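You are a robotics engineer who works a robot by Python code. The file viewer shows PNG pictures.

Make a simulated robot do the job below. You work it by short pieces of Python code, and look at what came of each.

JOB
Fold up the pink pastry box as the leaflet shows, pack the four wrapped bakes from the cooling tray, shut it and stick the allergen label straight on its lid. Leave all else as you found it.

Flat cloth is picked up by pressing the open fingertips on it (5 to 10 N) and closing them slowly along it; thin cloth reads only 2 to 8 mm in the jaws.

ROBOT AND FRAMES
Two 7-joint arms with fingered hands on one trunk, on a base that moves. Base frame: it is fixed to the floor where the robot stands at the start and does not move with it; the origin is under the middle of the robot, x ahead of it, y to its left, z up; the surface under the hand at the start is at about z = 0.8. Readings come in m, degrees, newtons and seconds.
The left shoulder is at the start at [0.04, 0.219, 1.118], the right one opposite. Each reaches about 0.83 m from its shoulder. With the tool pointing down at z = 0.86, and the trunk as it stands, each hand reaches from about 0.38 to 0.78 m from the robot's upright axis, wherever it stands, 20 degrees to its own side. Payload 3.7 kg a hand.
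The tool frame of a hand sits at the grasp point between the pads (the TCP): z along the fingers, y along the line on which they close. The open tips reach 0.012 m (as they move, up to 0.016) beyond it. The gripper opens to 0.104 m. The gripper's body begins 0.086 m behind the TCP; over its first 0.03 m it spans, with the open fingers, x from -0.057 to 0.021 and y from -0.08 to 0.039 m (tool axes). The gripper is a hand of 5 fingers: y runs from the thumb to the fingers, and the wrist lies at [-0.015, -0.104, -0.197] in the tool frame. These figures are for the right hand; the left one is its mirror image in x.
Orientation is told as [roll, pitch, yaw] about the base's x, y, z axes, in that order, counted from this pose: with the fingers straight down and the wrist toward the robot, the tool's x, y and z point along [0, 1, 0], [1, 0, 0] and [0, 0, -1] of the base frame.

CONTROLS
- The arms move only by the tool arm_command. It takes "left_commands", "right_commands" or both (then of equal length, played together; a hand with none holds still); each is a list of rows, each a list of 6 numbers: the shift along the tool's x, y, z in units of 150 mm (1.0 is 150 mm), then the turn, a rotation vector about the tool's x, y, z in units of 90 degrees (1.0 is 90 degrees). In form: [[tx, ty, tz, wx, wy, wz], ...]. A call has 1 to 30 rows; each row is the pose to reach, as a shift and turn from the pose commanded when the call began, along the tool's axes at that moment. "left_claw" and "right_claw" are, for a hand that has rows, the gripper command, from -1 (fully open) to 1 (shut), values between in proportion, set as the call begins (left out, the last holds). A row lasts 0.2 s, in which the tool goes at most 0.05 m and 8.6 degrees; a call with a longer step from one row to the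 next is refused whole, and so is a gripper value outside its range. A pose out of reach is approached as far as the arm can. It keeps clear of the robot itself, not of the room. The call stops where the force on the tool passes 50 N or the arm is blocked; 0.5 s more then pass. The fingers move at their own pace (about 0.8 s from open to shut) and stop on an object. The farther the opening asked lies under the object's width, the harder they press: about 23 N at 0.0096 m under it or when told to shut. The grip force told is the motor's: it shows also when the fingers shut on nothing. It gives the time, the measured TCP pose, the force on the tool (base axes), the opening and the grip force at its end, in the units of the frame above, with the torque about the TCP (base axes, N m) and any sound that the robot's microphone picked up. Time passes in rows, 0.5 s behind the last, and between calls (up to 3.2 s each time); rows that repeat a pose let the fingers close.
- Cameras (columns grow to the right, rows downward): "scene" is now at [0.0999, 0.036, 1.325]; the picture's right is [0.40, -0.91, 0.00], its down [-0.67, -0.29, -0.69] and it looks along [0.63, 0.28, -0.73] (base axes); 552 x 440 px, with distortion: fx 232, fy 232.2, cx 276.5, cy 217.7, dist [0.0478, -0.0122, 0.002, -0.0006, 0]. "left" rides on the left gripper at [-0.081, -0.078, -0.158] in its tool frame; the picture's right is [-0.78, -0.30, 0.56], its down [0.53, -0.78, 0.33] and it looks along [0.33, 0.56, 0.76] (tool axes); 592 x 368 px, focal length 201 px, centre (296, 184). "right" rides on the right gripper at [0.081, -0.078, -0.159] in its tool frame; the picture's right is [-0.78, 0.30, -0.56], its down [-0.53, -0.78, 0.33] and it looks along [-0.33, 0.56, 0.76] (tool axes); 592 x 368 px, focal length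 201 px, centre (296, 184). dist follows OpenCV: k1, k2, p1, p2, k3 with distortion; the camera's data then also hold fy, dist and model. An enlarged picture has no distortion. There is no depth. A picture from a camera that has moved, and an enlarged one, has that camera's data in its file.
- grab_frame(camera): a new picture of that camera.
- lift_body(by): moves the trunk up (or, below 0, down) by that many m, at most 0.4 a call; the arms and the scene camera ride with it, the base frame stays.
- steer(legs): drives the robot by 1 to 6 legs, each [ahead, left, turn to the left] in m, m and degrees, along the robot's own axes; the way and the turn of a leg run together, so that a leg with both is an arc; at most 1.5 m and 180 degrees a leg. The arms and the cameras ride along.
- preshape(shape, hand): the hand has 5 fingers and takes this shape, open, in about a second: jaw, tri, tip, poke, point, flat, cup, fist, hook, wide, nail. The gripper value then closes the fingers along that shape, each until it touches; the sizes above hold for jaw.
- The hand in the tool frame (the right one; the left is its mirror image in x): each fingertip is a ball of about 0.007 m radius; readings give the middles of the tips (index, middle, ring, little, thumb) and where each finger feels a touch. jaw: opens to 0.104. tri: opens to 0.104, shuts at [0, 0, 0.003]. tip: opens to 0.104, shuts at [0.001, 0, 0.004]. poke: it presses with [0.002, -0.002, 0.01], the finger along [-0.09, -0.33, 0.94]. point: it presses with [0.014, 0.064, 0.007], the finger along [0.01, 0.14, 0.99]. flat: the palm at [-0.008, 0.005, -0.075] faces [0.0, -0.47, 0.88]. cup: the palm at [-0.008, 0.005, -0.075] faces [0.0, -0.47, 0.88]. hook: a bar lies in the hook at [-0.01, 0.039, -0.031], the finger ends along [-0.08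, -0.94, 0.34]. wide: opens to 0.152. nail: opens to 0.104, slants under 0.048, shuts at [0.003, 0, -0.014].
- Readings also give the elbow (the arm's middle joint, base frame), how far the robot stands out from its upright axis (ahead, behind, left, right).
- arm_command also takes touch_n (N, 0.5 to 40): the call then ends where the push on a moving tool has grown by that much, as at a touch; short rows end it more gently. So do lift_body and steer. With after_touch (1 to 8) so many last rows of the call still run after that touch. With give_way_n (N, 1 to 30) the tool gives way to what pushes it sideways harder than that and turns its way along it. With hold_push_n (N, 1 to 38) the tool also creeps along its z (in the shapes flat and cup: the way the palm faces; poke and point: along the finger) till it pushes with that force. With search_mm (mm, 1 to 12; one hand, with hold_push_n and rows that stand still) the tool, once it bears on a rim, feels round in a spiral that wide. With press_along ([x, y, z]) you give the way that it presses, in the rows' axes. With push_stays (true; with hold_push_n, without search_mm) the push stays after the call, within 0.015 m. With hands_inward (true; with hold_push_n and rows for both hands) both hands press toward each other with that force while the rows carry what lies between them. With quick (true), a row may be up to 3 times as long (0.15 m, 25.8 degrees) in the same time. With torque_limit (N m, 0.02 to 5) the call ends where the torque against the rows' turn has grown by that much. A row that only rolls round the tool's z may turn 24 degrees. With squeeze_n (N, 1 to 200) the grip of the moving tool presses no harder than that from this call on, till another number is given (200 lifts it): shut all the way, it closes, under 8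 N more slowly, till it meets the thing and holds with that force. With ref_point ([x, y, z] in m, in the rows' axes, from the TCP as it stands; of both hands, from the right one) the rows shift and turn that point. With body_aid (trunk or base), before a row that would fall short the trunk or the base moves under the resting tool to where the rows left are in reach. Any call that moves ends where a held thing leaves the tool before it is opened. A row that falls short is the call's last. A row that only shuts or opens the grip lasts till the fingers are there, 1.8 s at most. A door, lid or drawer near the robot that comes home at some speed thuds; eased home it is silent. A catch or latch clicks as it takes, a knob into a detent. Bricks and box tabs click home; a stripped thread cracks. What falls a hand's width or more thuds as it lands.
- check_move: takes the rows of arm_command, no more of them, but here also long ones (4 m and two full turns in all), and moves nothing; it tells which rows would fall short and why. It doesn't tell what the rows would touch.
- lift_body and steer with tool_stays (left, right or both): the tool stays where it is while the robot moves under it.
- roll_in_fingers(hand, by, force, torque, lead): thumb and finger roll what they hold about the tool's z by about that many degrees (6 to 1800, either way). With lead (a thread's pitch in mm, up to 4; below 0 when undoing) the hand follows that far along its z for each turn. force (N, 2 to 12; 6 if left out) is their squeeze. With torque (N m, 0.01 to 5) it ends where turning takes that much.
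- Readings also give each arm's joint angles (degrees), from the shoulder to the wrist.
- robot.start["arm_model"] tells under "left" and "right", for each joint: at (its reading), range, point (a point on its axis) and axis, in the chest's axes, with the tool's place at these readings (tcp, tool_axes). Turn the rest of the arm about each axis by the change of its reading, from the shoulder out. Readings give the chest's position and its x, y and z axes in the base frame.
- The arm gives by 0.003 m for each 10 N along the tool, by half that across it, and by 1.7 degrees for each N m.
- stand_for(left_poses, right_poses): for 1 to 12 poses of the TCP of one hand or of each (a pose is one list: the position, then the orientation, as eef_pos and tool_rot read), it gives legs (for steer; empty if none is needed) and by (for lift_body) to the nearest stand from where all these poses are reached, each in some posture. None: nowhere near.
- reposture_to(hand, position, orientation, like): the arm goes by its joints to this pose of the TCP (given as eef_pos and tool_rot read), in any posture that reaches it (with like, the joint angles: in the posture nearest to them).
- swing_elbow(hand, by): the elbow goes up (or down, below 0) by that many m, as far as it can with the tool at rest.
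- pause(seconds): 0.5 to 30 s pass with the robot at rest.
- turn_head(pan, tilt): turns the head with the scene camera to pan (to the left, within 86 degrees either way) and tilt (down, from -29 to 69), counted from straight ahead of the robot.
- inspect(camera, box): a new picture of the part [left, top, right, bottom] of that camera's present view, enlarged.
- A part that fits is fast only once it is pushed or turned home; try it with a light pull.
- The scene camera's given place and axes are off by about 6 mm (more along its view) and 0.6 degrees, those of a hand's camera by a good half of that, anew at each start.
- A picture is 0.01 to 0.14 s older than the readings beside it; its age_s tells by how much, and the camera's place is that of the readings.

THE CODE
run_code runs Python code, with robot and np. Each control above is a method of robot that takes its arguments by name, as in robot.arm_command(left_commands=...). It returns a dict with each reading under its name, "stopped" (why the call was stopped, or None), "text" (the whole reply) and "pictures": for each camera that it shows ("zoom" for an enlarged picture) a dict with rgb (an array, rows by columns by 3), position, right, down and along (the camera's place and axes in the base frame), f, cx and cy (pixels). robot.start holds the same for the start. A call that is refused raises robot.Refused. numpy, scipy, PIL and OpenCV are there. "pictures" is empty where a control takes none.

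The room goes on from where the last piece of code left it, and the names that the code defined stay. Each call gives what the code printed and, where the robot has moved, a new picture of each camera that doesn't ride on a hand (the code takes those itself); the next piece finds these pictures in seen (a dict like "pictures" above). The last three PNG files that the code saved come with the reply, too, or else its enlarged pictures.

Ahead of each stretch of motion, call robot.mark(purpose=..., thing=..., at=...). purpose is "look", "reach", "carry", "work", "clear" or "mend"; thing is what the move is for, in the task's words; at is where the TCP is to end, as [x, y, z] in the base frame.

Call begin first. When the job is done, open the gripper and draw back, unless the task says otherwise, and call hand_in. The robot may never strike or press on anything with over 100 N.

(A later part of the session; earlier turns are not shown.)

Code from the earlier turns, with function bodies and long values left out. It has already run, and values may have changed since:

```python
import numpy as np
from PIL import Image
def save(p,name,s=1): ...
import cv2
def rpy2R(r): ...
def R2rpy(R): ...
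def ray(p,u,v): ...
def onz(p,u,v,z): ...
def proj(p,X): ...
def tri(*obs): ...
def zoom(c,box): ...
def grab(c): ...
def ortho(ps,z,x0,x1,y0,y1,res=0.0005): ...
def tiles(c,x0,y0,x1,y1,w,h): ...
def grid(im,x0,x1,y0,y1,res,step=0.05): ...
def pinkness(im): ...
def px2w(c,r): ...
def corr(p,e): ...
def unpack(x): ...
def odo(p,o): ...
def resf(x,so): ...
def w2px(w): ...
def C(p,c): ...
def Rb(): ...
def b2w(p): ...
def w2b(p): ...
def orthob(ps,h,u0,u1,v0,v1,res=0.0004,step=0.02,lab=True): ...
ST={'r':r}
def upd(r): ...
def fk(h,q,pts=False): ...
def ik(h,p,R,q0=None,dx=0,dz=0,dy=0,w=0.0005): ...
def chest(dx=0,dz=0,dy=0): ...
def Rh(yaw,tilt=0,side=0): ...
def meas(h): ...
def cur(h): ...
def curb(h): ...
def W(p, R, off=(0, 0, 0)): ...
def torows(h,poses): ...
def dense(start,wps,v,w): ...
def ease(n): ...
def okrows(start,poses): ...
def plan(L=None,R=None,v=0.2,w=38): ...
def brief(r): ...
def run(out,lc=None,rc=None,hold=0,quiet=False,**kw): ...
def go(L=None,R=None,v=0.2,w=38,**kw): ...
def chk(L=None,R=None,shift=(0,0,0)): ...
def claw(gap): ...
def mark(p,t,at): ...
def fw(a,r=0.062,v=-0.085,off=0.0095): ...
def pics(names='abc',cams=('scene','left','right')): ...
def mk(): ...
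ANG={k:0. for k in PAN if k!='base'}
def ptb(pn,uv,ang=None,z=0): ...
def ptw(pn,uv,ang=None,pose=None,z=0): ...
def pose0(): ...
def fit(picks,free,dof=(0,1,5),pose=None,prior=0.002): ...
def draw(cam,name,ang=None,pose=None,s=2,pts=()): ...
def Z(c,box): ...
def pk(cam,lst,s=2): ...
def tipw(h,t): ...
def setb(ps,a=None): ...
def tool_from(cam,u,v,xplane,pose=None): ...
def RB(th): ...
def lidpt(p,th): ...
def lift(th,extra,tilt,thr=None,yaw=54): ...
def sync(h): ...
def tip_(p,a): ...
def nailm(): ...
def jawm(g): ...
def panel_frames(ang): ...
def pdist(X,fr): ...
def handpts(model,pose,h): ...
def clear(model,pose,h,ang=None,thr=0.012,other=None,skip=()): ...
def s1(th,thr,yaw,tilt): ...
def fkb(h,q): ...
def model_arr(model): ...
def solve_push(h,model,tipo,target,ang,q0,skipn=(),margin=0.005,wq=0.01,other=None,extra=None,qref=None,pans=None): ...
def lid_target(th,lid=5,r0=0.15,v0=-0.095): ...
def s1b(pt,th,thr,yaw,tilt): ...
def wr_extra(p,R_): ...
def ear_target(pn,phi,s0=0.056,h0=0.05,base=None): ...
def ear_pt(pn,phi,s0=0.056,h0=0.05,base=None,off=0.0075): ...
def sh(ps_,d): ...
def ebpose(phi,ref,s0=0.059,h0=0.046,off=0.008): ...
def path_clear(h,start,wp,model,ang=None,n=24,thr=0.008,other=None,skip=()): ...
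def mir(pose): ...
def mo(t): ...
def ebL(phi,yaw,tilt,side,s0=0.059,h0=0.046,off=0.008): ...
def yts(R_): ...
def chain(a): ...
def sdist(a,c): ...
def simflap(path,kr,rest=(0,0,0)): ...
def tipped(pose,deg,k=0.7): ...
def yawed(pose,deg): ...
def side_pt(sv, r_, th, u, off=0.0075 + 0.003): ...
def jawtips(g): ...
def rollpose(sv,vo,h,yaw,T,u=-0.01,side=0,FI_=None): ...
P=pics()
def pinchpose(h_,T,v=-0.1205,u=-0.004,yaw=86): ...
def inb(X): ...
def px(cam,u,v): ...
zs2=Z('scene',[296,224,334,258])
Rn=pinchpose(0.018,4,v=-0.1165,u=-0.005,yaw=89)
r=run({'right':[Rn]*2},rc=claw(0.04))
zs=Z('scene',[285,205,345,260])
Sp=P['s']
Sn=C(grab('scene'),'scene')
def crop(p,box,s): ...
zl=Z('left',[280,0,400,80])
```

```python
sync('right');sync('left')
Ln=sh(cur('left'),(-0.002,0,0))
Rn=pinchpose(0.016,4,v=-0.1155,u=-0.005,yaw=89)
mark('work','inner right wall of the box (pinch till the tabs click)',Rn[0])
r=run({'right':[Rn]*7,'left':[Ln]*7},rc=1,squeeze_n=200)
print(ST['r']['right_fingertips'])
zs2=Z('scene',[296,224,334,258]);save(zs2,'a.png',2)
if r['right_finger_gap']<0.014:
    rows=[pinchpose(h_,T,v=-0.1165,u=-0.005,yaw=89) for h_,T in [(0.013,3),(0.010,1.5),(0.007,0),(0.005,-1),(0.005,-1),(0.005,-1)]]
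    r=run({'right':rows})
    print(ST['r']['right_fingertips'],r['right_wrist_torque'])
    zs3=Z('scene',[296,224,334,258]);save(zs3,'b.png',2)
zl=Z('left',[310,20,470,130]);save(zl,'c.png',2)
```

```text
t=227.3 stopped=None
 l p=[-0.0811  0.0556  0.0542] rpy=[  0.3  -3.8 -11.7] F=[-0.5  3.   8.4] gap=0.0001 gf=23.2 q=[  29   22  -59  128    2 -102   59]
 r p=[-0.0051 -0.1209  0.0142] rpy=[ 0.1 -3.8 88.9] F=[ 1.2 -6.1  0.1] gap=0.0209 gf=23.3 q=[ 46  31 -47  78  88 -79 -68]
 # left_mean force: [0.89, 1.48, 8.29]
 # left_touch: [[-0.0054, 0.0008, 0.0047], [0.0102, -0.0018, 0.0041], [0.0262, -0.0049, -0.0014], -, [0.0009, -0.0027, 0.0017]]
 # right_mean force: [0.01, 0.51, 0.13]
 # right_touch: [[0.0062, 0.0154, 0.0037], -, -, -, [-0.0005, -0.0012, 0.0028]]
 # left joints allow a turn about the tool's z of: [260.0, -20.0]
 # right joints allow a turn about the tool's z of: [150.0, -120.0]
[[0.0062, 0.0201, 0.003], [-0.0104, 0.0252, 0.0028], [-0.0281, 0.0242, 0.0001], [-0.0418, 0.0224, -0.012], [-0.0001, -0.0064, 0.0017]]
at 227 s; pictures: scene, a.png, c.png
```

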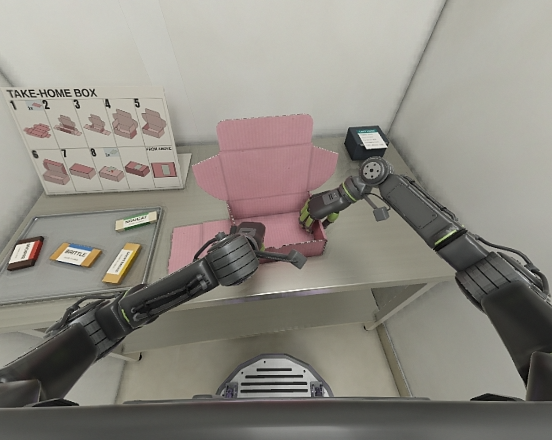

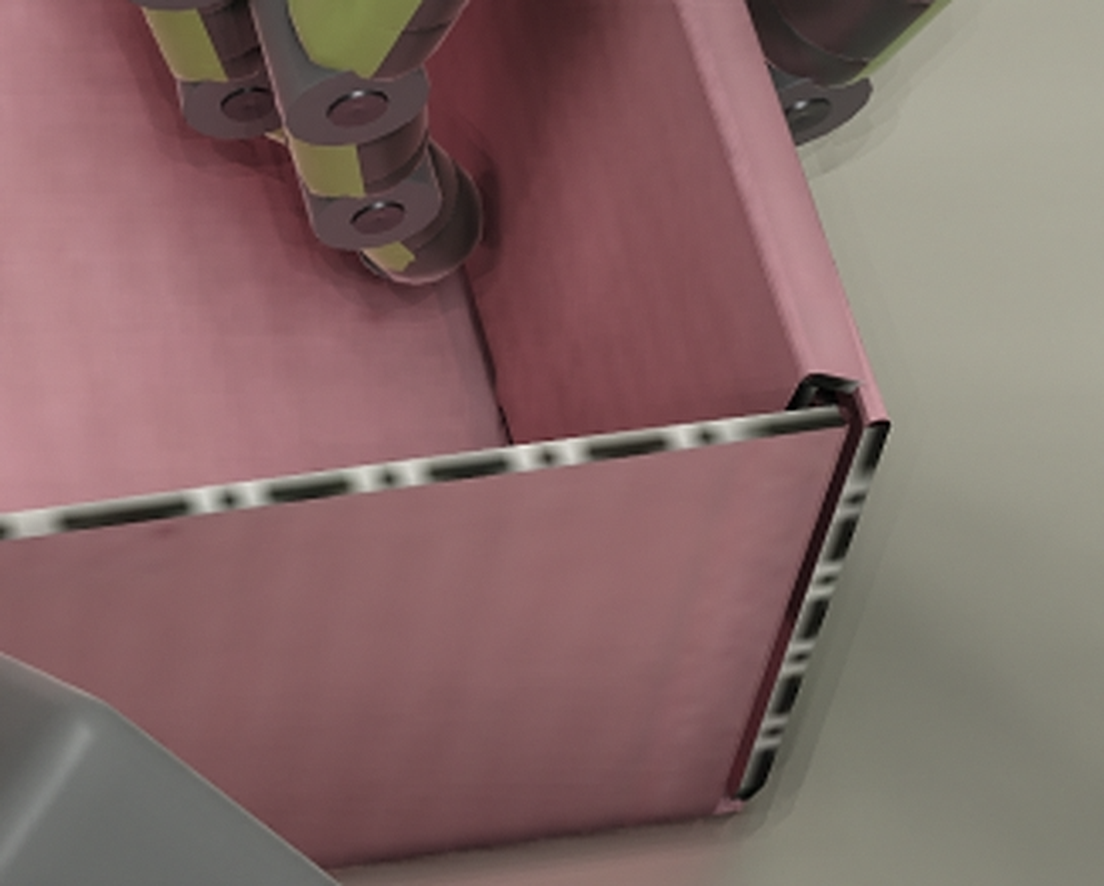

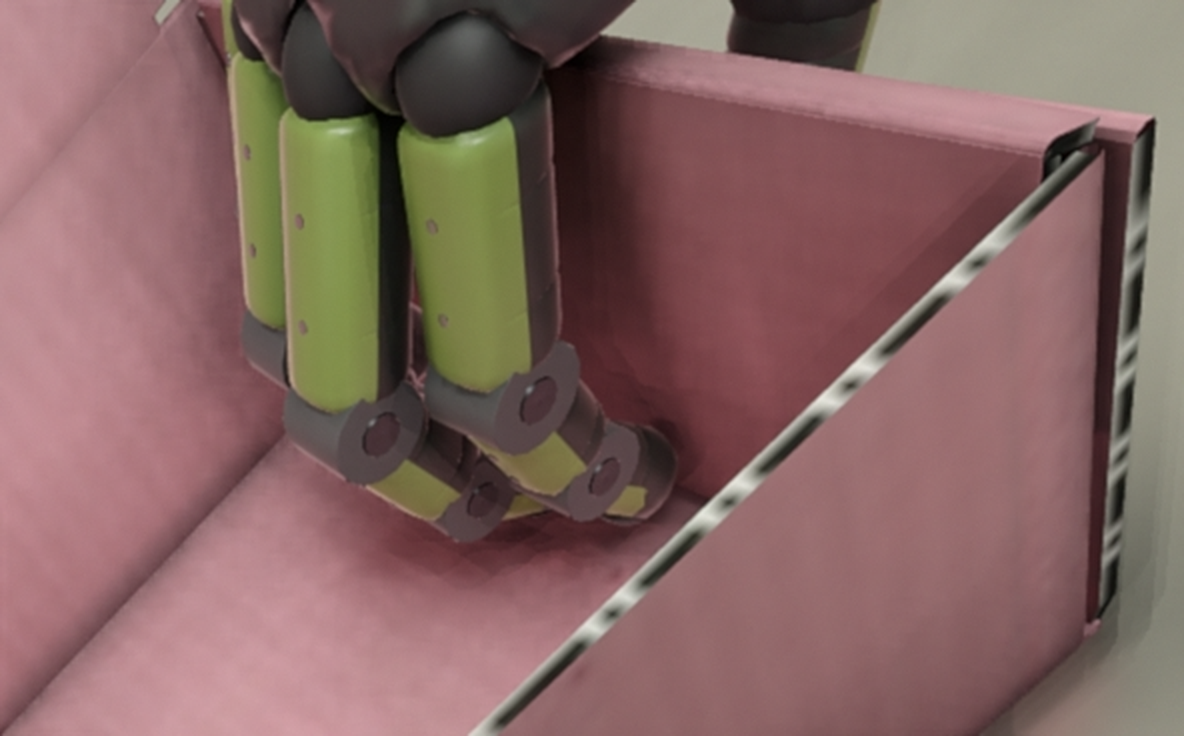

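```python
print(sync('right'),w2b(cur('right')[0]))
r=run({'right':[cur('right')]*5},rc=1)
print(ST['r']['right_fingertips'])
zs2=Z('scene',[296,224,334,258]);save(zs2,'a.png',2)
```

```text
[-0.0002  0.0022  0.0025] [-0.0048 -0.1188  0.0167]
t=228.6 stopped=None
 l p=[-0.0804  0.056   0.0536] rpy=[  0.5  -3.5 -11.6] F=[-0.3  3.9  9. ] gap=0.0001 gf=22.6 q=[  29   22  -59  128    2 -102   59]
 r p=[-0.0043 -0.1223  0.0137] rpy=[-0.1 -3.6 88.9] F=[ 1.9 -5.5  0.3] gap=0.0152 gf=22.8 q=[ 46  31 -47  77  88 -79 -69]
 # left_mean force: [-0.92, 3.72, 8.83]
 # left_touch: [[-0.0062, 0.0019, 0.0054], [0.0099, -0.0021, 0.0041], [0.0265, -0.0045, -0.0004], -, [0.001, -0.0033, 0.0022]]
 # right_mean force: [3.21, -5.43, -0.15]
 # right_touch: [[0.0045, 0.0109, 0.0039], [-0.0104, 0.0123, 0.0019], [-0.0278, 0.0132, -0.0006], [-0.0486, 0.0172, -0.0655], [-0.0003, 0.0015, 0.0012]]
 # right joints allow a turn about the tool's z of: [150.0, -120.0]
[[0.0056, 0.0161, 0.0029], [-0.0101, 0.0175, 0.002], [-0.0281, 0.0182, 0.0005], [-0.042, 0.02, -0.0123], [-0.0001, -0.0032, 0.0009]]
at 229 s; pictures: scene, a.png
```

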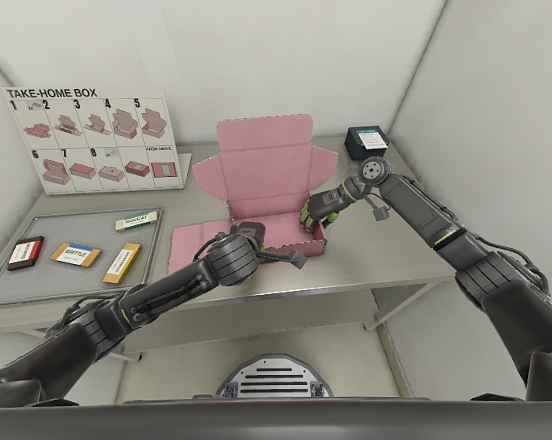

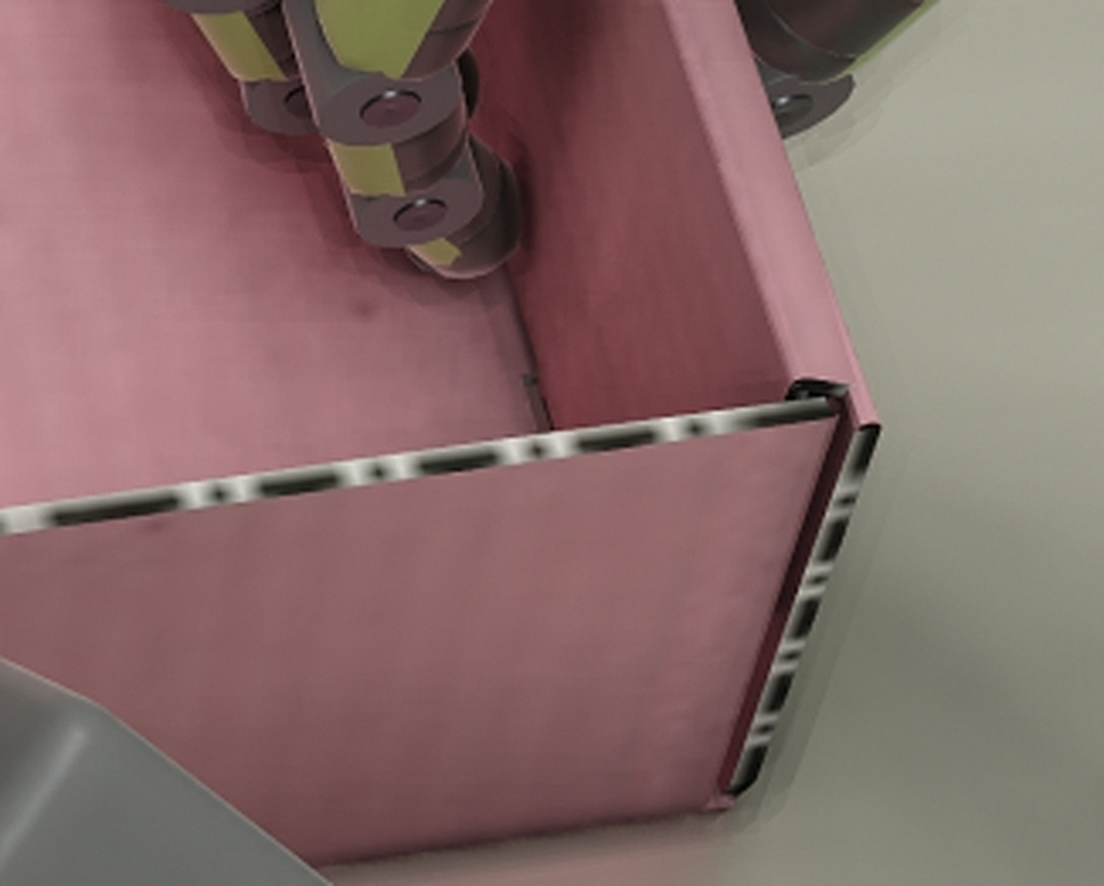

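```python
sync('right');c0=cur('right');print(w2b(c0[0]))
rows=[sh(c0,(0,-0.003,-d)) for d in (0.003,0.006,0.009,0.012,0.012,0.012)]
r=run({'right':rows})
print(ST['r']['right_fingertips'],r['right_wrist_torque'])
zs3=Z('scene',[296,224,334,258]);save(zs3,'a.png',2)
zl=Z('left',[290,10,470,130]);save(zl,'b.png',2)
```

```text
[-0.0052 -0.1176  0.0164]
t=229.9 stopped=None
 l p=[-0.0803  0.0562  0.0536] rpy=[  0.4  -3.7 -11.6] F=[1.5 4.5 7.3] gap=0.0001 gf=23.0 q=[  29   22  -59  128    2 -101   59]
 r p=[-0.0052 -0.1232  0.0109] rpy=[-0.4 -3.9 89.3] F=[-0.2 -4.5 12.7] gap=0.0151 gf=22.8 q=[ 46  31 -47  76  88 -79 -70]
 # left_mean force: [0.77, 3.23, 8.38]
 # left_touch: [[-0.006, 0.0012, 0.0055], [0.0099, -0.0023, 0.0036], [0.0258, -0.0048, -0.0008], -, [0.0002, -0.0034, 0.0019]]
 # right_mean force: [1.51, -4.83, 12.89]
 # right_touch: [[0.0065, 0.0109, 0.0032], [-0.0108, 0.0125, 0.0009], [-0.0266, 0.0125, -0.0009], [-0.0488, 0.0176, -0.0661], [0.0001, 0.0022, 0.0002]]
 # right joints allow a turn about the tool's z of: [170.0, -110.0]
[[0.0056, 0.0161, 0.0029], [-0.0114, 0.0179, 0.0004], [-0.027, 0.018, -0.0013], [-0.0436, 0.0205, -0.0118], [-0.0008, -0.002, 0.0009]] [-0.16, 0.01, 0.23]
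at 230 s; pictures: scene, a.png, b.png
```

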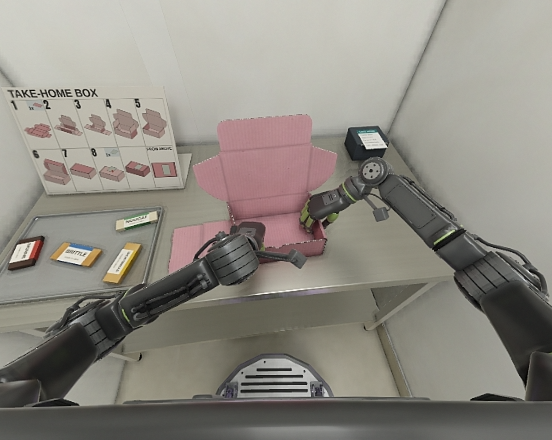

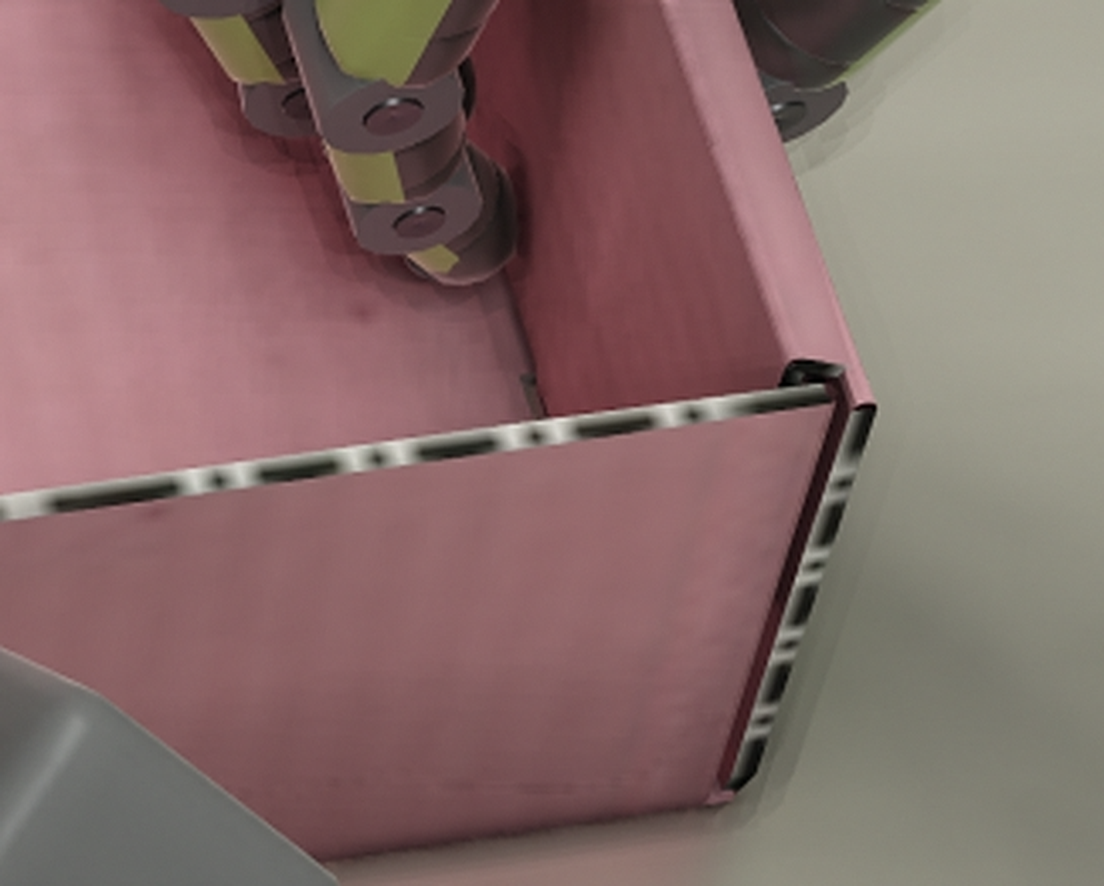

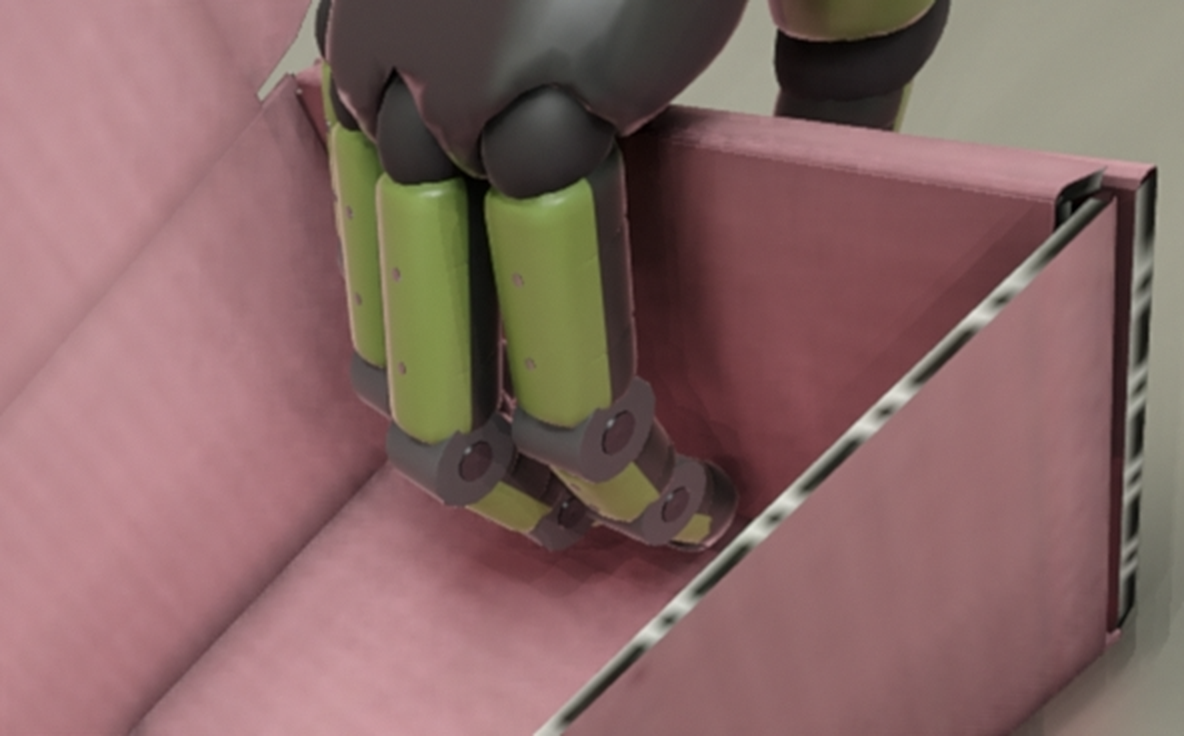

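```python
zl2=Z('left',[425,15,485,60]);save(zl2,'a.png',2)
zl3=Z('left',[305,0,365,50]);save(zl3,'b.png',2)
zl4=Z('left',[365,75,425,120]);save(zl4,'c.png',2)
```

```text
at 230 s; pictures: a.png, b.png, c.png
```

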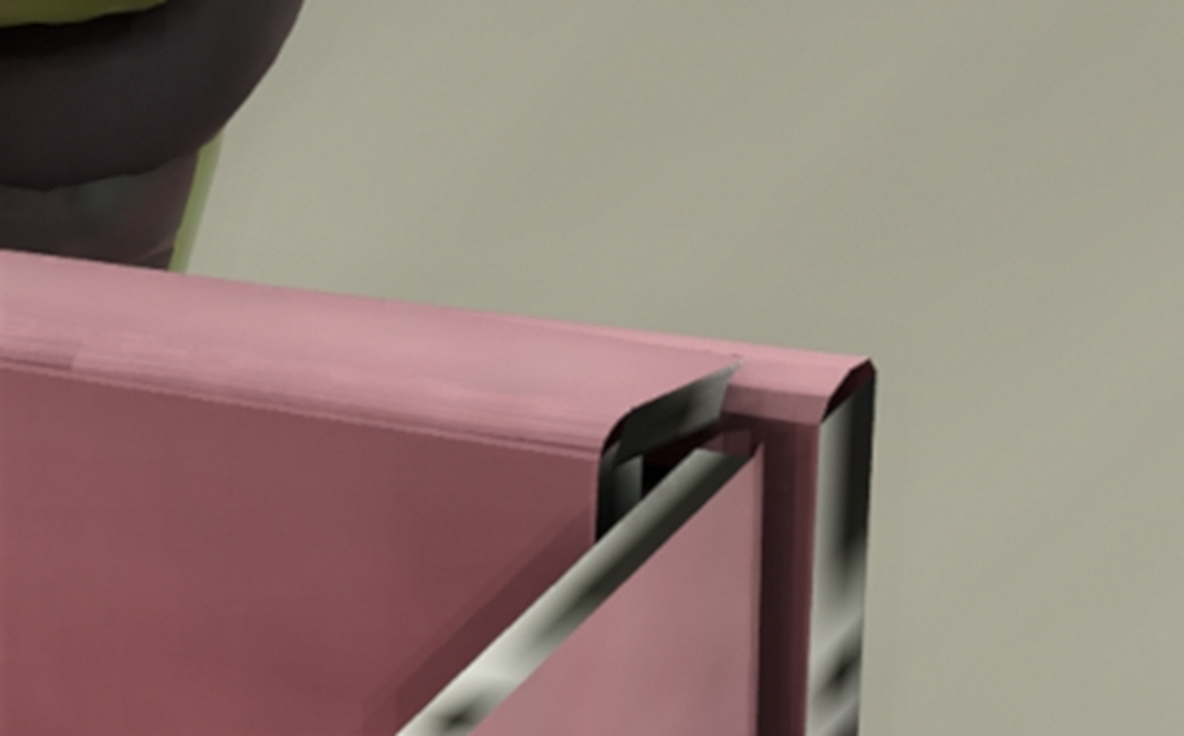

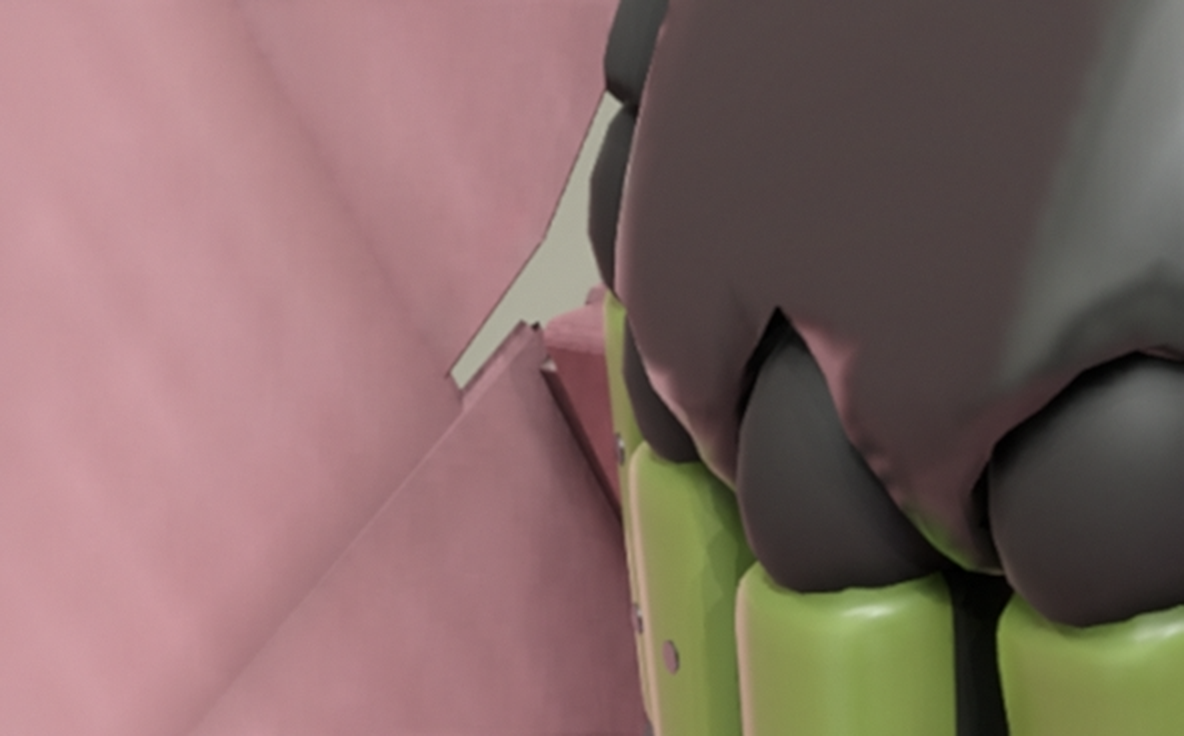

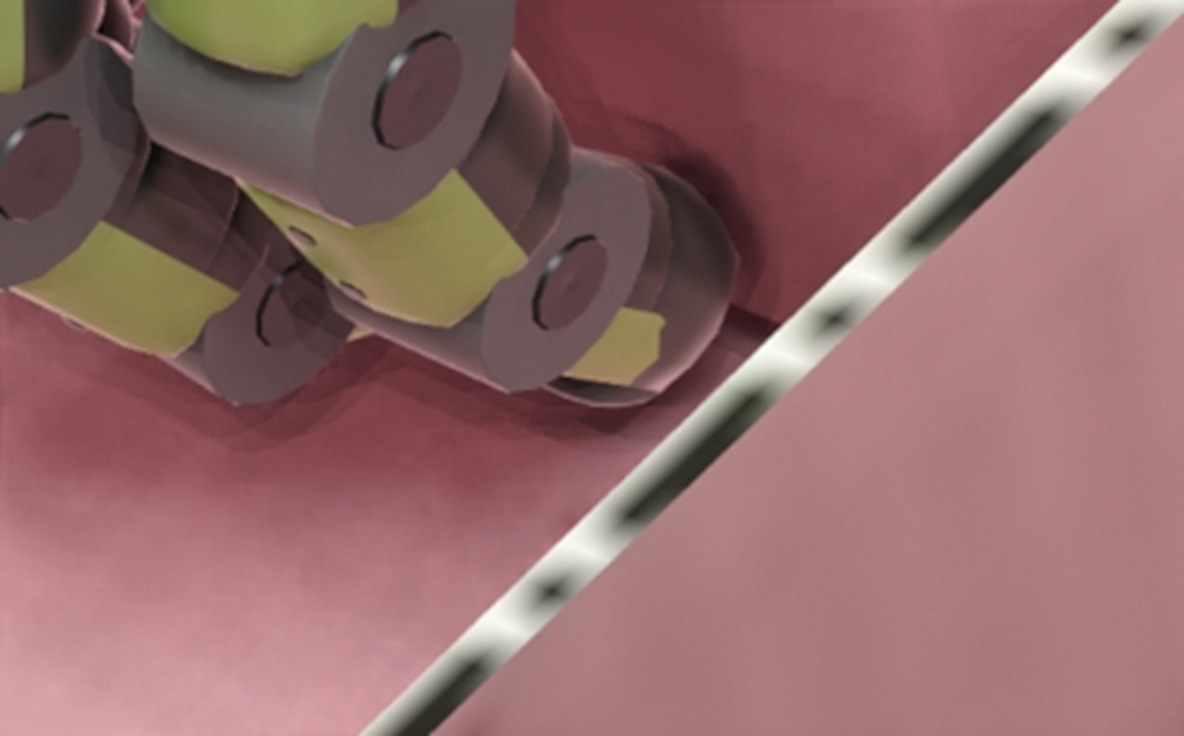

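```python
zs=Z('scene',[165,110,345,275]);save(zs,'a.png',2)
zr=Z('right',[270,20,420,150]);save(zr,'c.png',2)
```

```text
at 230 s; pictures: a.png, c.png
```

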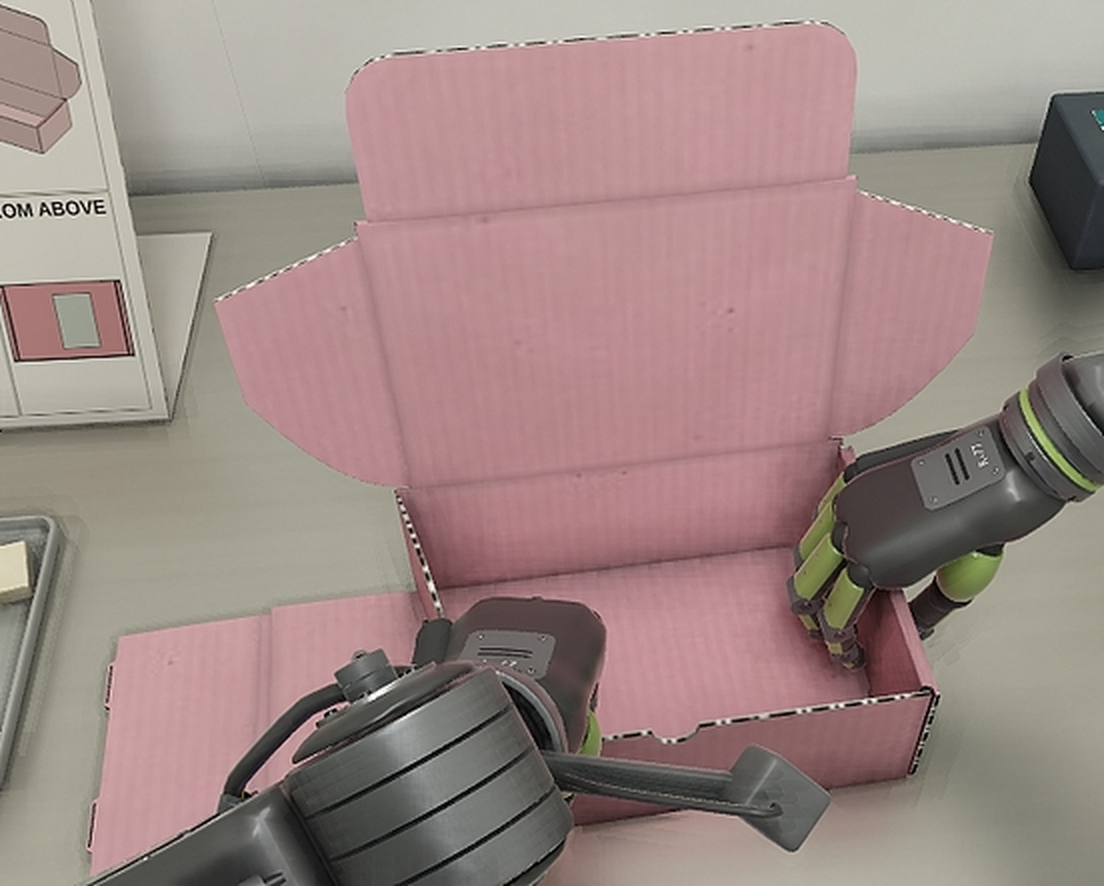

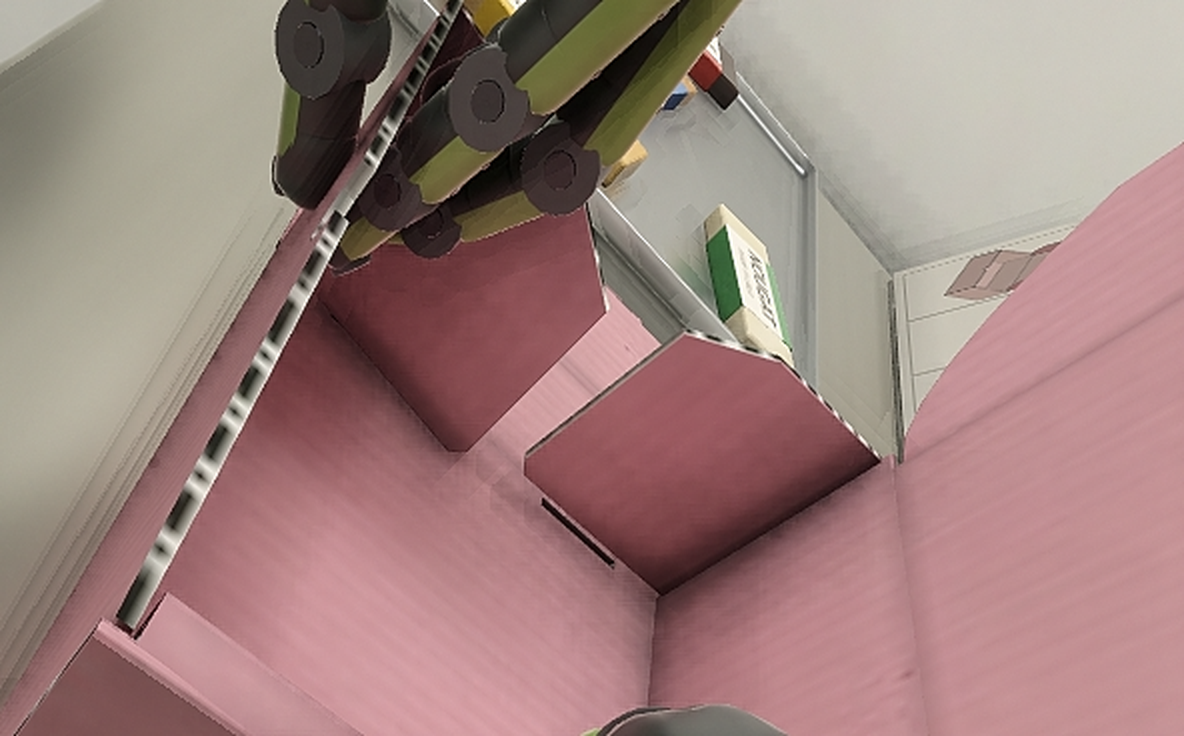

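```python
picks=pk(zs,[(398,489,'B',(0.157,0.1205)),(272,607,'oL',(0.08,0.202)),(119,636,'iL',(0.073,0.285)),(357,223,'lid',(0.31,0.1125)),(856,177,'lid',(0.31,-0.1125)),(842,439,'B',(0.157,-0.1205)),(930,690,'F',(-0.157,-0.1205)),(910,772,'oR',(-0.08,-0.124))])+pk(zr,[(688,334,'eBL',(0.139,0.195)),(607,312,'eFL',(-0.139,0.195)),(657,596,'base',(0.079,0.1205)),(888,458,'B',(0.157,0.1205)),(526,456,'eBL',(0.086,0.195)),(462,450,'eFL',(-0.086,0.195))])
ANG.update(oR=90,sR=65,iR=115)
ps,a=fit(picks,['F','B','eBL','eFL','lid'],dof=(0,1,5))
setb(ps,a);draw(zr,'c.png')
print(curb('left')[0],curb('right')[0])
ep=ptb('eBL',(0.079+0.047,0.1205+0.060),z=-0.0015);print(ep)
OR_=handpts(jawm(0.01),meas('right'),'right')
for y,T,s in [(-72,12,12),(-72,12,18),(-65,15,18),(-78,12,15)]:
    p=W(ep,Rh(y,T,s),(0,0,0.003));q,e,ea,Pj=ik('left',*p,q0=[40,30,-45,90,70,-80,-40])
    print((y,T,s),q.round(),round(e,4),clear(jawm(0.035),p,'left',other=OR_),clear(jawm(0.003),sh(p,(-0.006,0,-0.008)),'left',{'B':90},skip=('eBL',)),w2b(Pj[5]).round(2))
```

```text
pose [ 0.4765  0.3283  0.8035  0.      0.     16.3507] {'F': 89.6, 'B': 83.4, 'eBL': 99.2, 'eFL': 105.6, 'lid': -1.9} res mm [2.6 1.5 1.9 1.1 2.  0.5 0.7 1.9 0.2 0.3 3.6 2.  0.4 2.5]
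[-0.0773  0.0546  0.0536] [-0.0072 -0.1268  0.0109]
[0.0255 0.1109 0.052 ]
(-72, 12, 12) [ 24.  36. -31. 110.  55. -60. -28.] 0.0 {'liD/B': 11, 'liD/lid': 11, 'riD/eBL': 8, 'liD/eBL': 4} {} [-0.04  0.24  0.22]
(-72, 12, 18) [ 21.  35. -30. 114.  47. -58. -27.] 0.0 {'miD/eBL': 12, 'riD/eBL': 8, 'liD/eBL': 6} {} [-0.06  0.23  0.22]
(-65, 15, 18) [ 18.  35. -31. 117.  38. -55. -17.] 0.0 {'miD/eBL': 10, 'riD/eBL': 3, 'liD/eBL': 3} {} [-0.08  0.23  0.21]
(-78, 12, 15) [ 25.  37. -32. 109.  60. -58. -35.] 0.0 {'riD/eBL': 11, 'liD/eBL': 9} {'ixD/eFL': 12} [-0.04  0.24  0.22]
at 230 s; pictures: c.png
```

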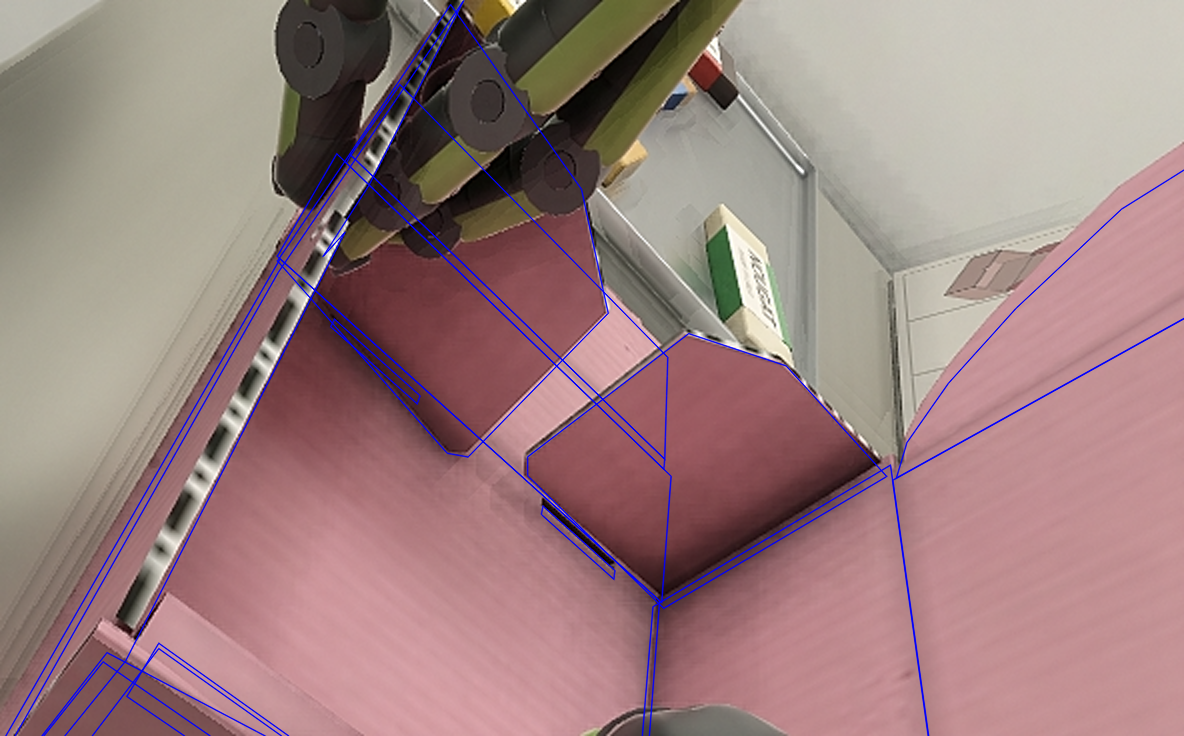

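```python
sync('left')
Le=W(ep,Rh(-80,10,14),(0,0,0.003))
La=sh(Le,(-0.012,0.004,0.05))
Lu=(b2w([-0.072,0.058,0.108]),Rb()@Rh(-25,9,3))
Lu0=sh(cur('left'),(0.0,0,0.03))
path_clear('left',cur('left'),[Lu0,Lu,La,Le],jawm(0.038),thr=0.008,other=OR_,n=30)
chk(L=[Lu0,Lu,La,Le])
mark('mend','left back ear (to stand the back wall upright)',Le[0])
r=run({'left':[sh(cur('left'),(0,0,0.002))]},lc=claw(0.038),quiet=True)
sync('left')
r=go(L=[Lu0,Lu,La,Le],v=0.14)
P=pics()
zs2=Z('scene',[296,224,334,258]);save(zs2,'a.png',2)
```

```text
every row is in reach
left fingertips at the last pose, as now bent (base frame): [[0.469, 0.434, 0.853], [0.481, 0.444, 0.857], [0.493, 0.455, 0.865], [0.502, 0.461, 0.879], [0.466, 0.448, 0.855]]
t=234.9 stopped=None
 l p=[0.026  0.1145 0.0538] rpy=[ 14.  -10.2 -80. ] F=[ 0.4 -0.   0.2] gap=0.0364 gf=0.0 q=[ 44  50 -59 109  67 -43 -26]
 r p=[-0.0053 -0.1246  0.0106] rpy=[-0.3 -4.2 87.5] F=[-0.8 -1.4 11.3] gap=0.0152 gf=23.3 q=[ 45  31 -46  77  88 -79 -70]
 # right_touch: [[0.0055, 0.0118, 0.0032], [-0.0103, 0.0123, 0.0021], [-0.0283, 0.0122, -0.0019], [-0.0418, 0.0131, -0.0132], [0.0016, 0.0031, 0.0017]]
 # left joints allow a turn about the tool's z of: [190.0, -140.0]
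at 235 s; pictures: scene, b.png, c.png, a.png
```

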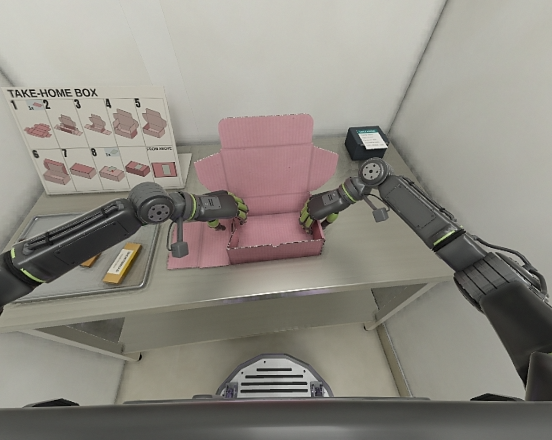

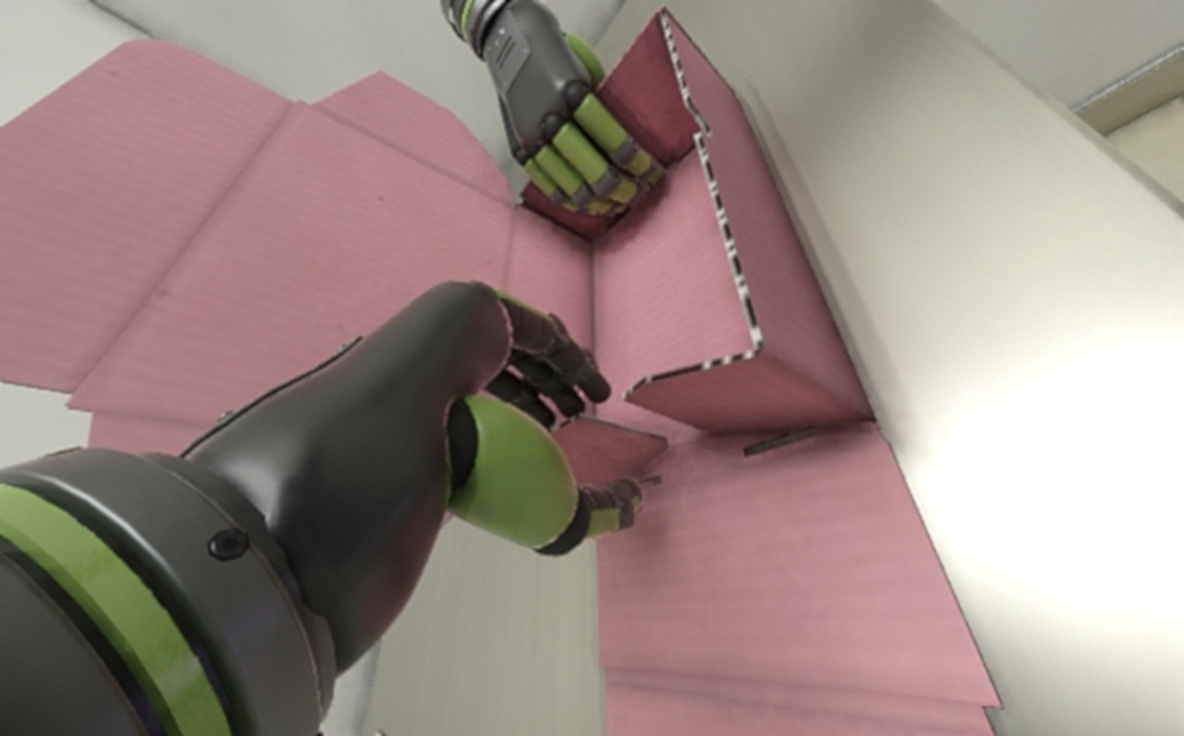

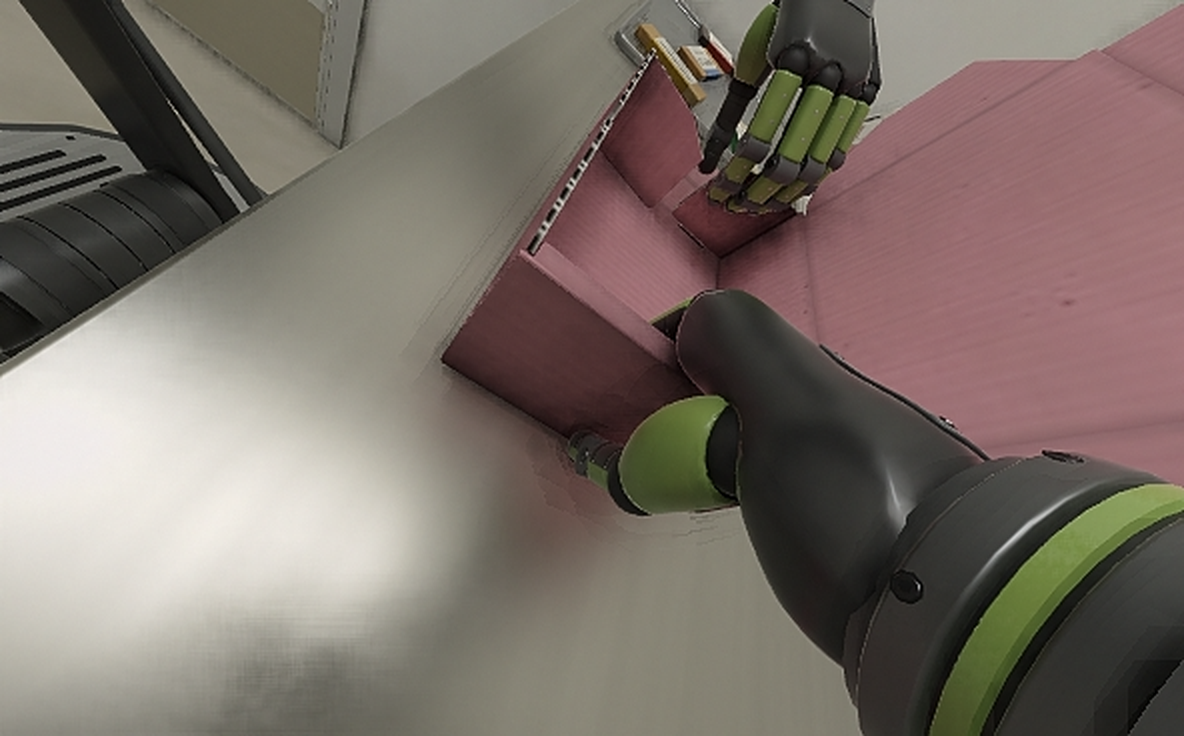

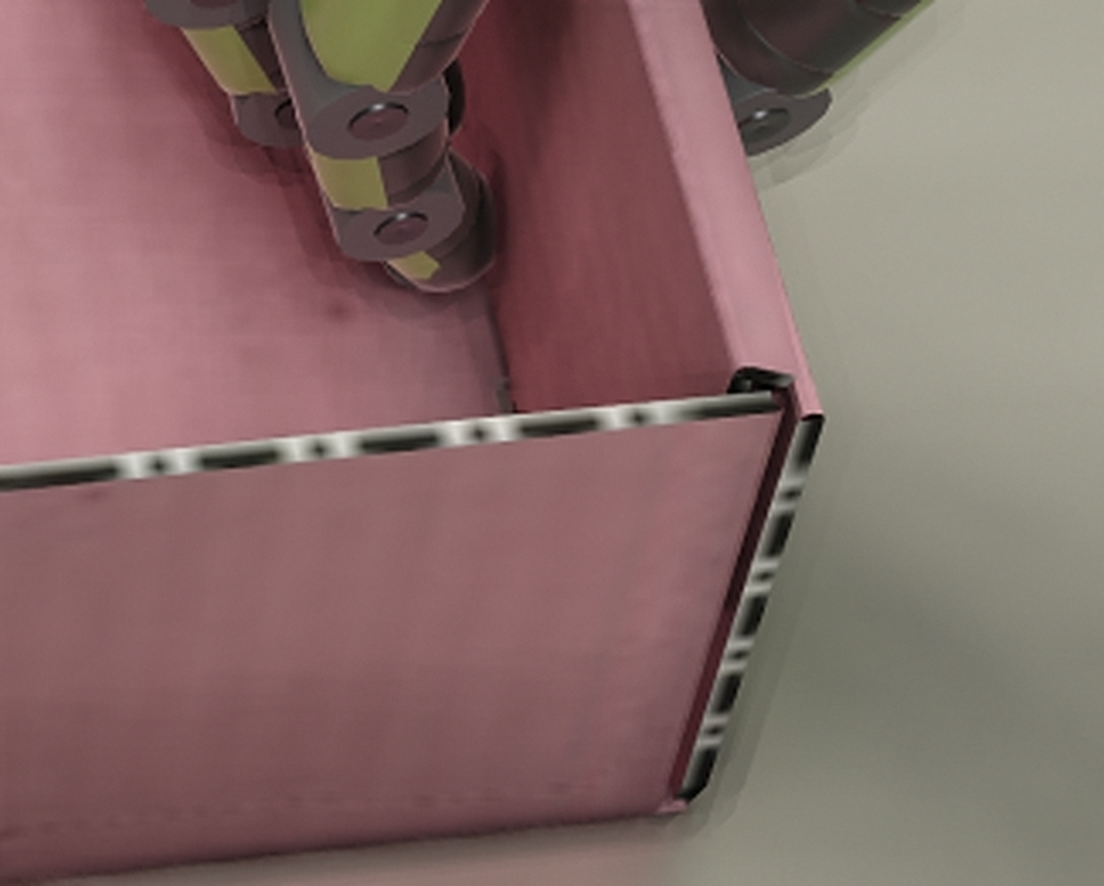

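```python
zl=Z('left',[250,130,450,260]);save(zl,'b.png',2)
picks=pk(P['l'],[(667,440,'eBL',(0.086,0.195)),(581,417,'eBL',(0.139,0.195)),(626,397,'eFL',(-0.139,0.195)),(878,424,'oL',(-0.08,0.124)),(1000,707,'oL',(-0.08,0.202)),(604,668,'oL',(0.08,0.202)),(757,346,'F',(-0.157,0.1205)),(663,9,'F',(-0.157,-0.1205)),(594,240,'base',(0.079,-0.115))])
ps,a=fit(picks,['eBL','eFL','F'],dof=(0,1,5));setb(ps,a)
draw(zl,'b.png')
print(curb('left')[0],yts(curb('left')[1]),ptb('eBL',(0.079+0.047,0.1205+0.060),z=-0.0015),ptb('eBL',(0.079+0.047,0.195),z=-0.0015))
```

```text
pose [ 0.4766  0.33    0.8035  0.      0.     13.2684] {'eBL': 100.5, 'eFL': 104.7, 'F': 91.4} res mm [0.9 0.5 0.5 2.4 0.9 3.1 0.7 0.6 2.4]
[0.0194 0.114  0.0538] [-76.8684  10.2     14.    ] [0.0258 0.1096 0.0519] [0.0116 0.1069 0.0536]
at 235 s; pictures: b.png
```

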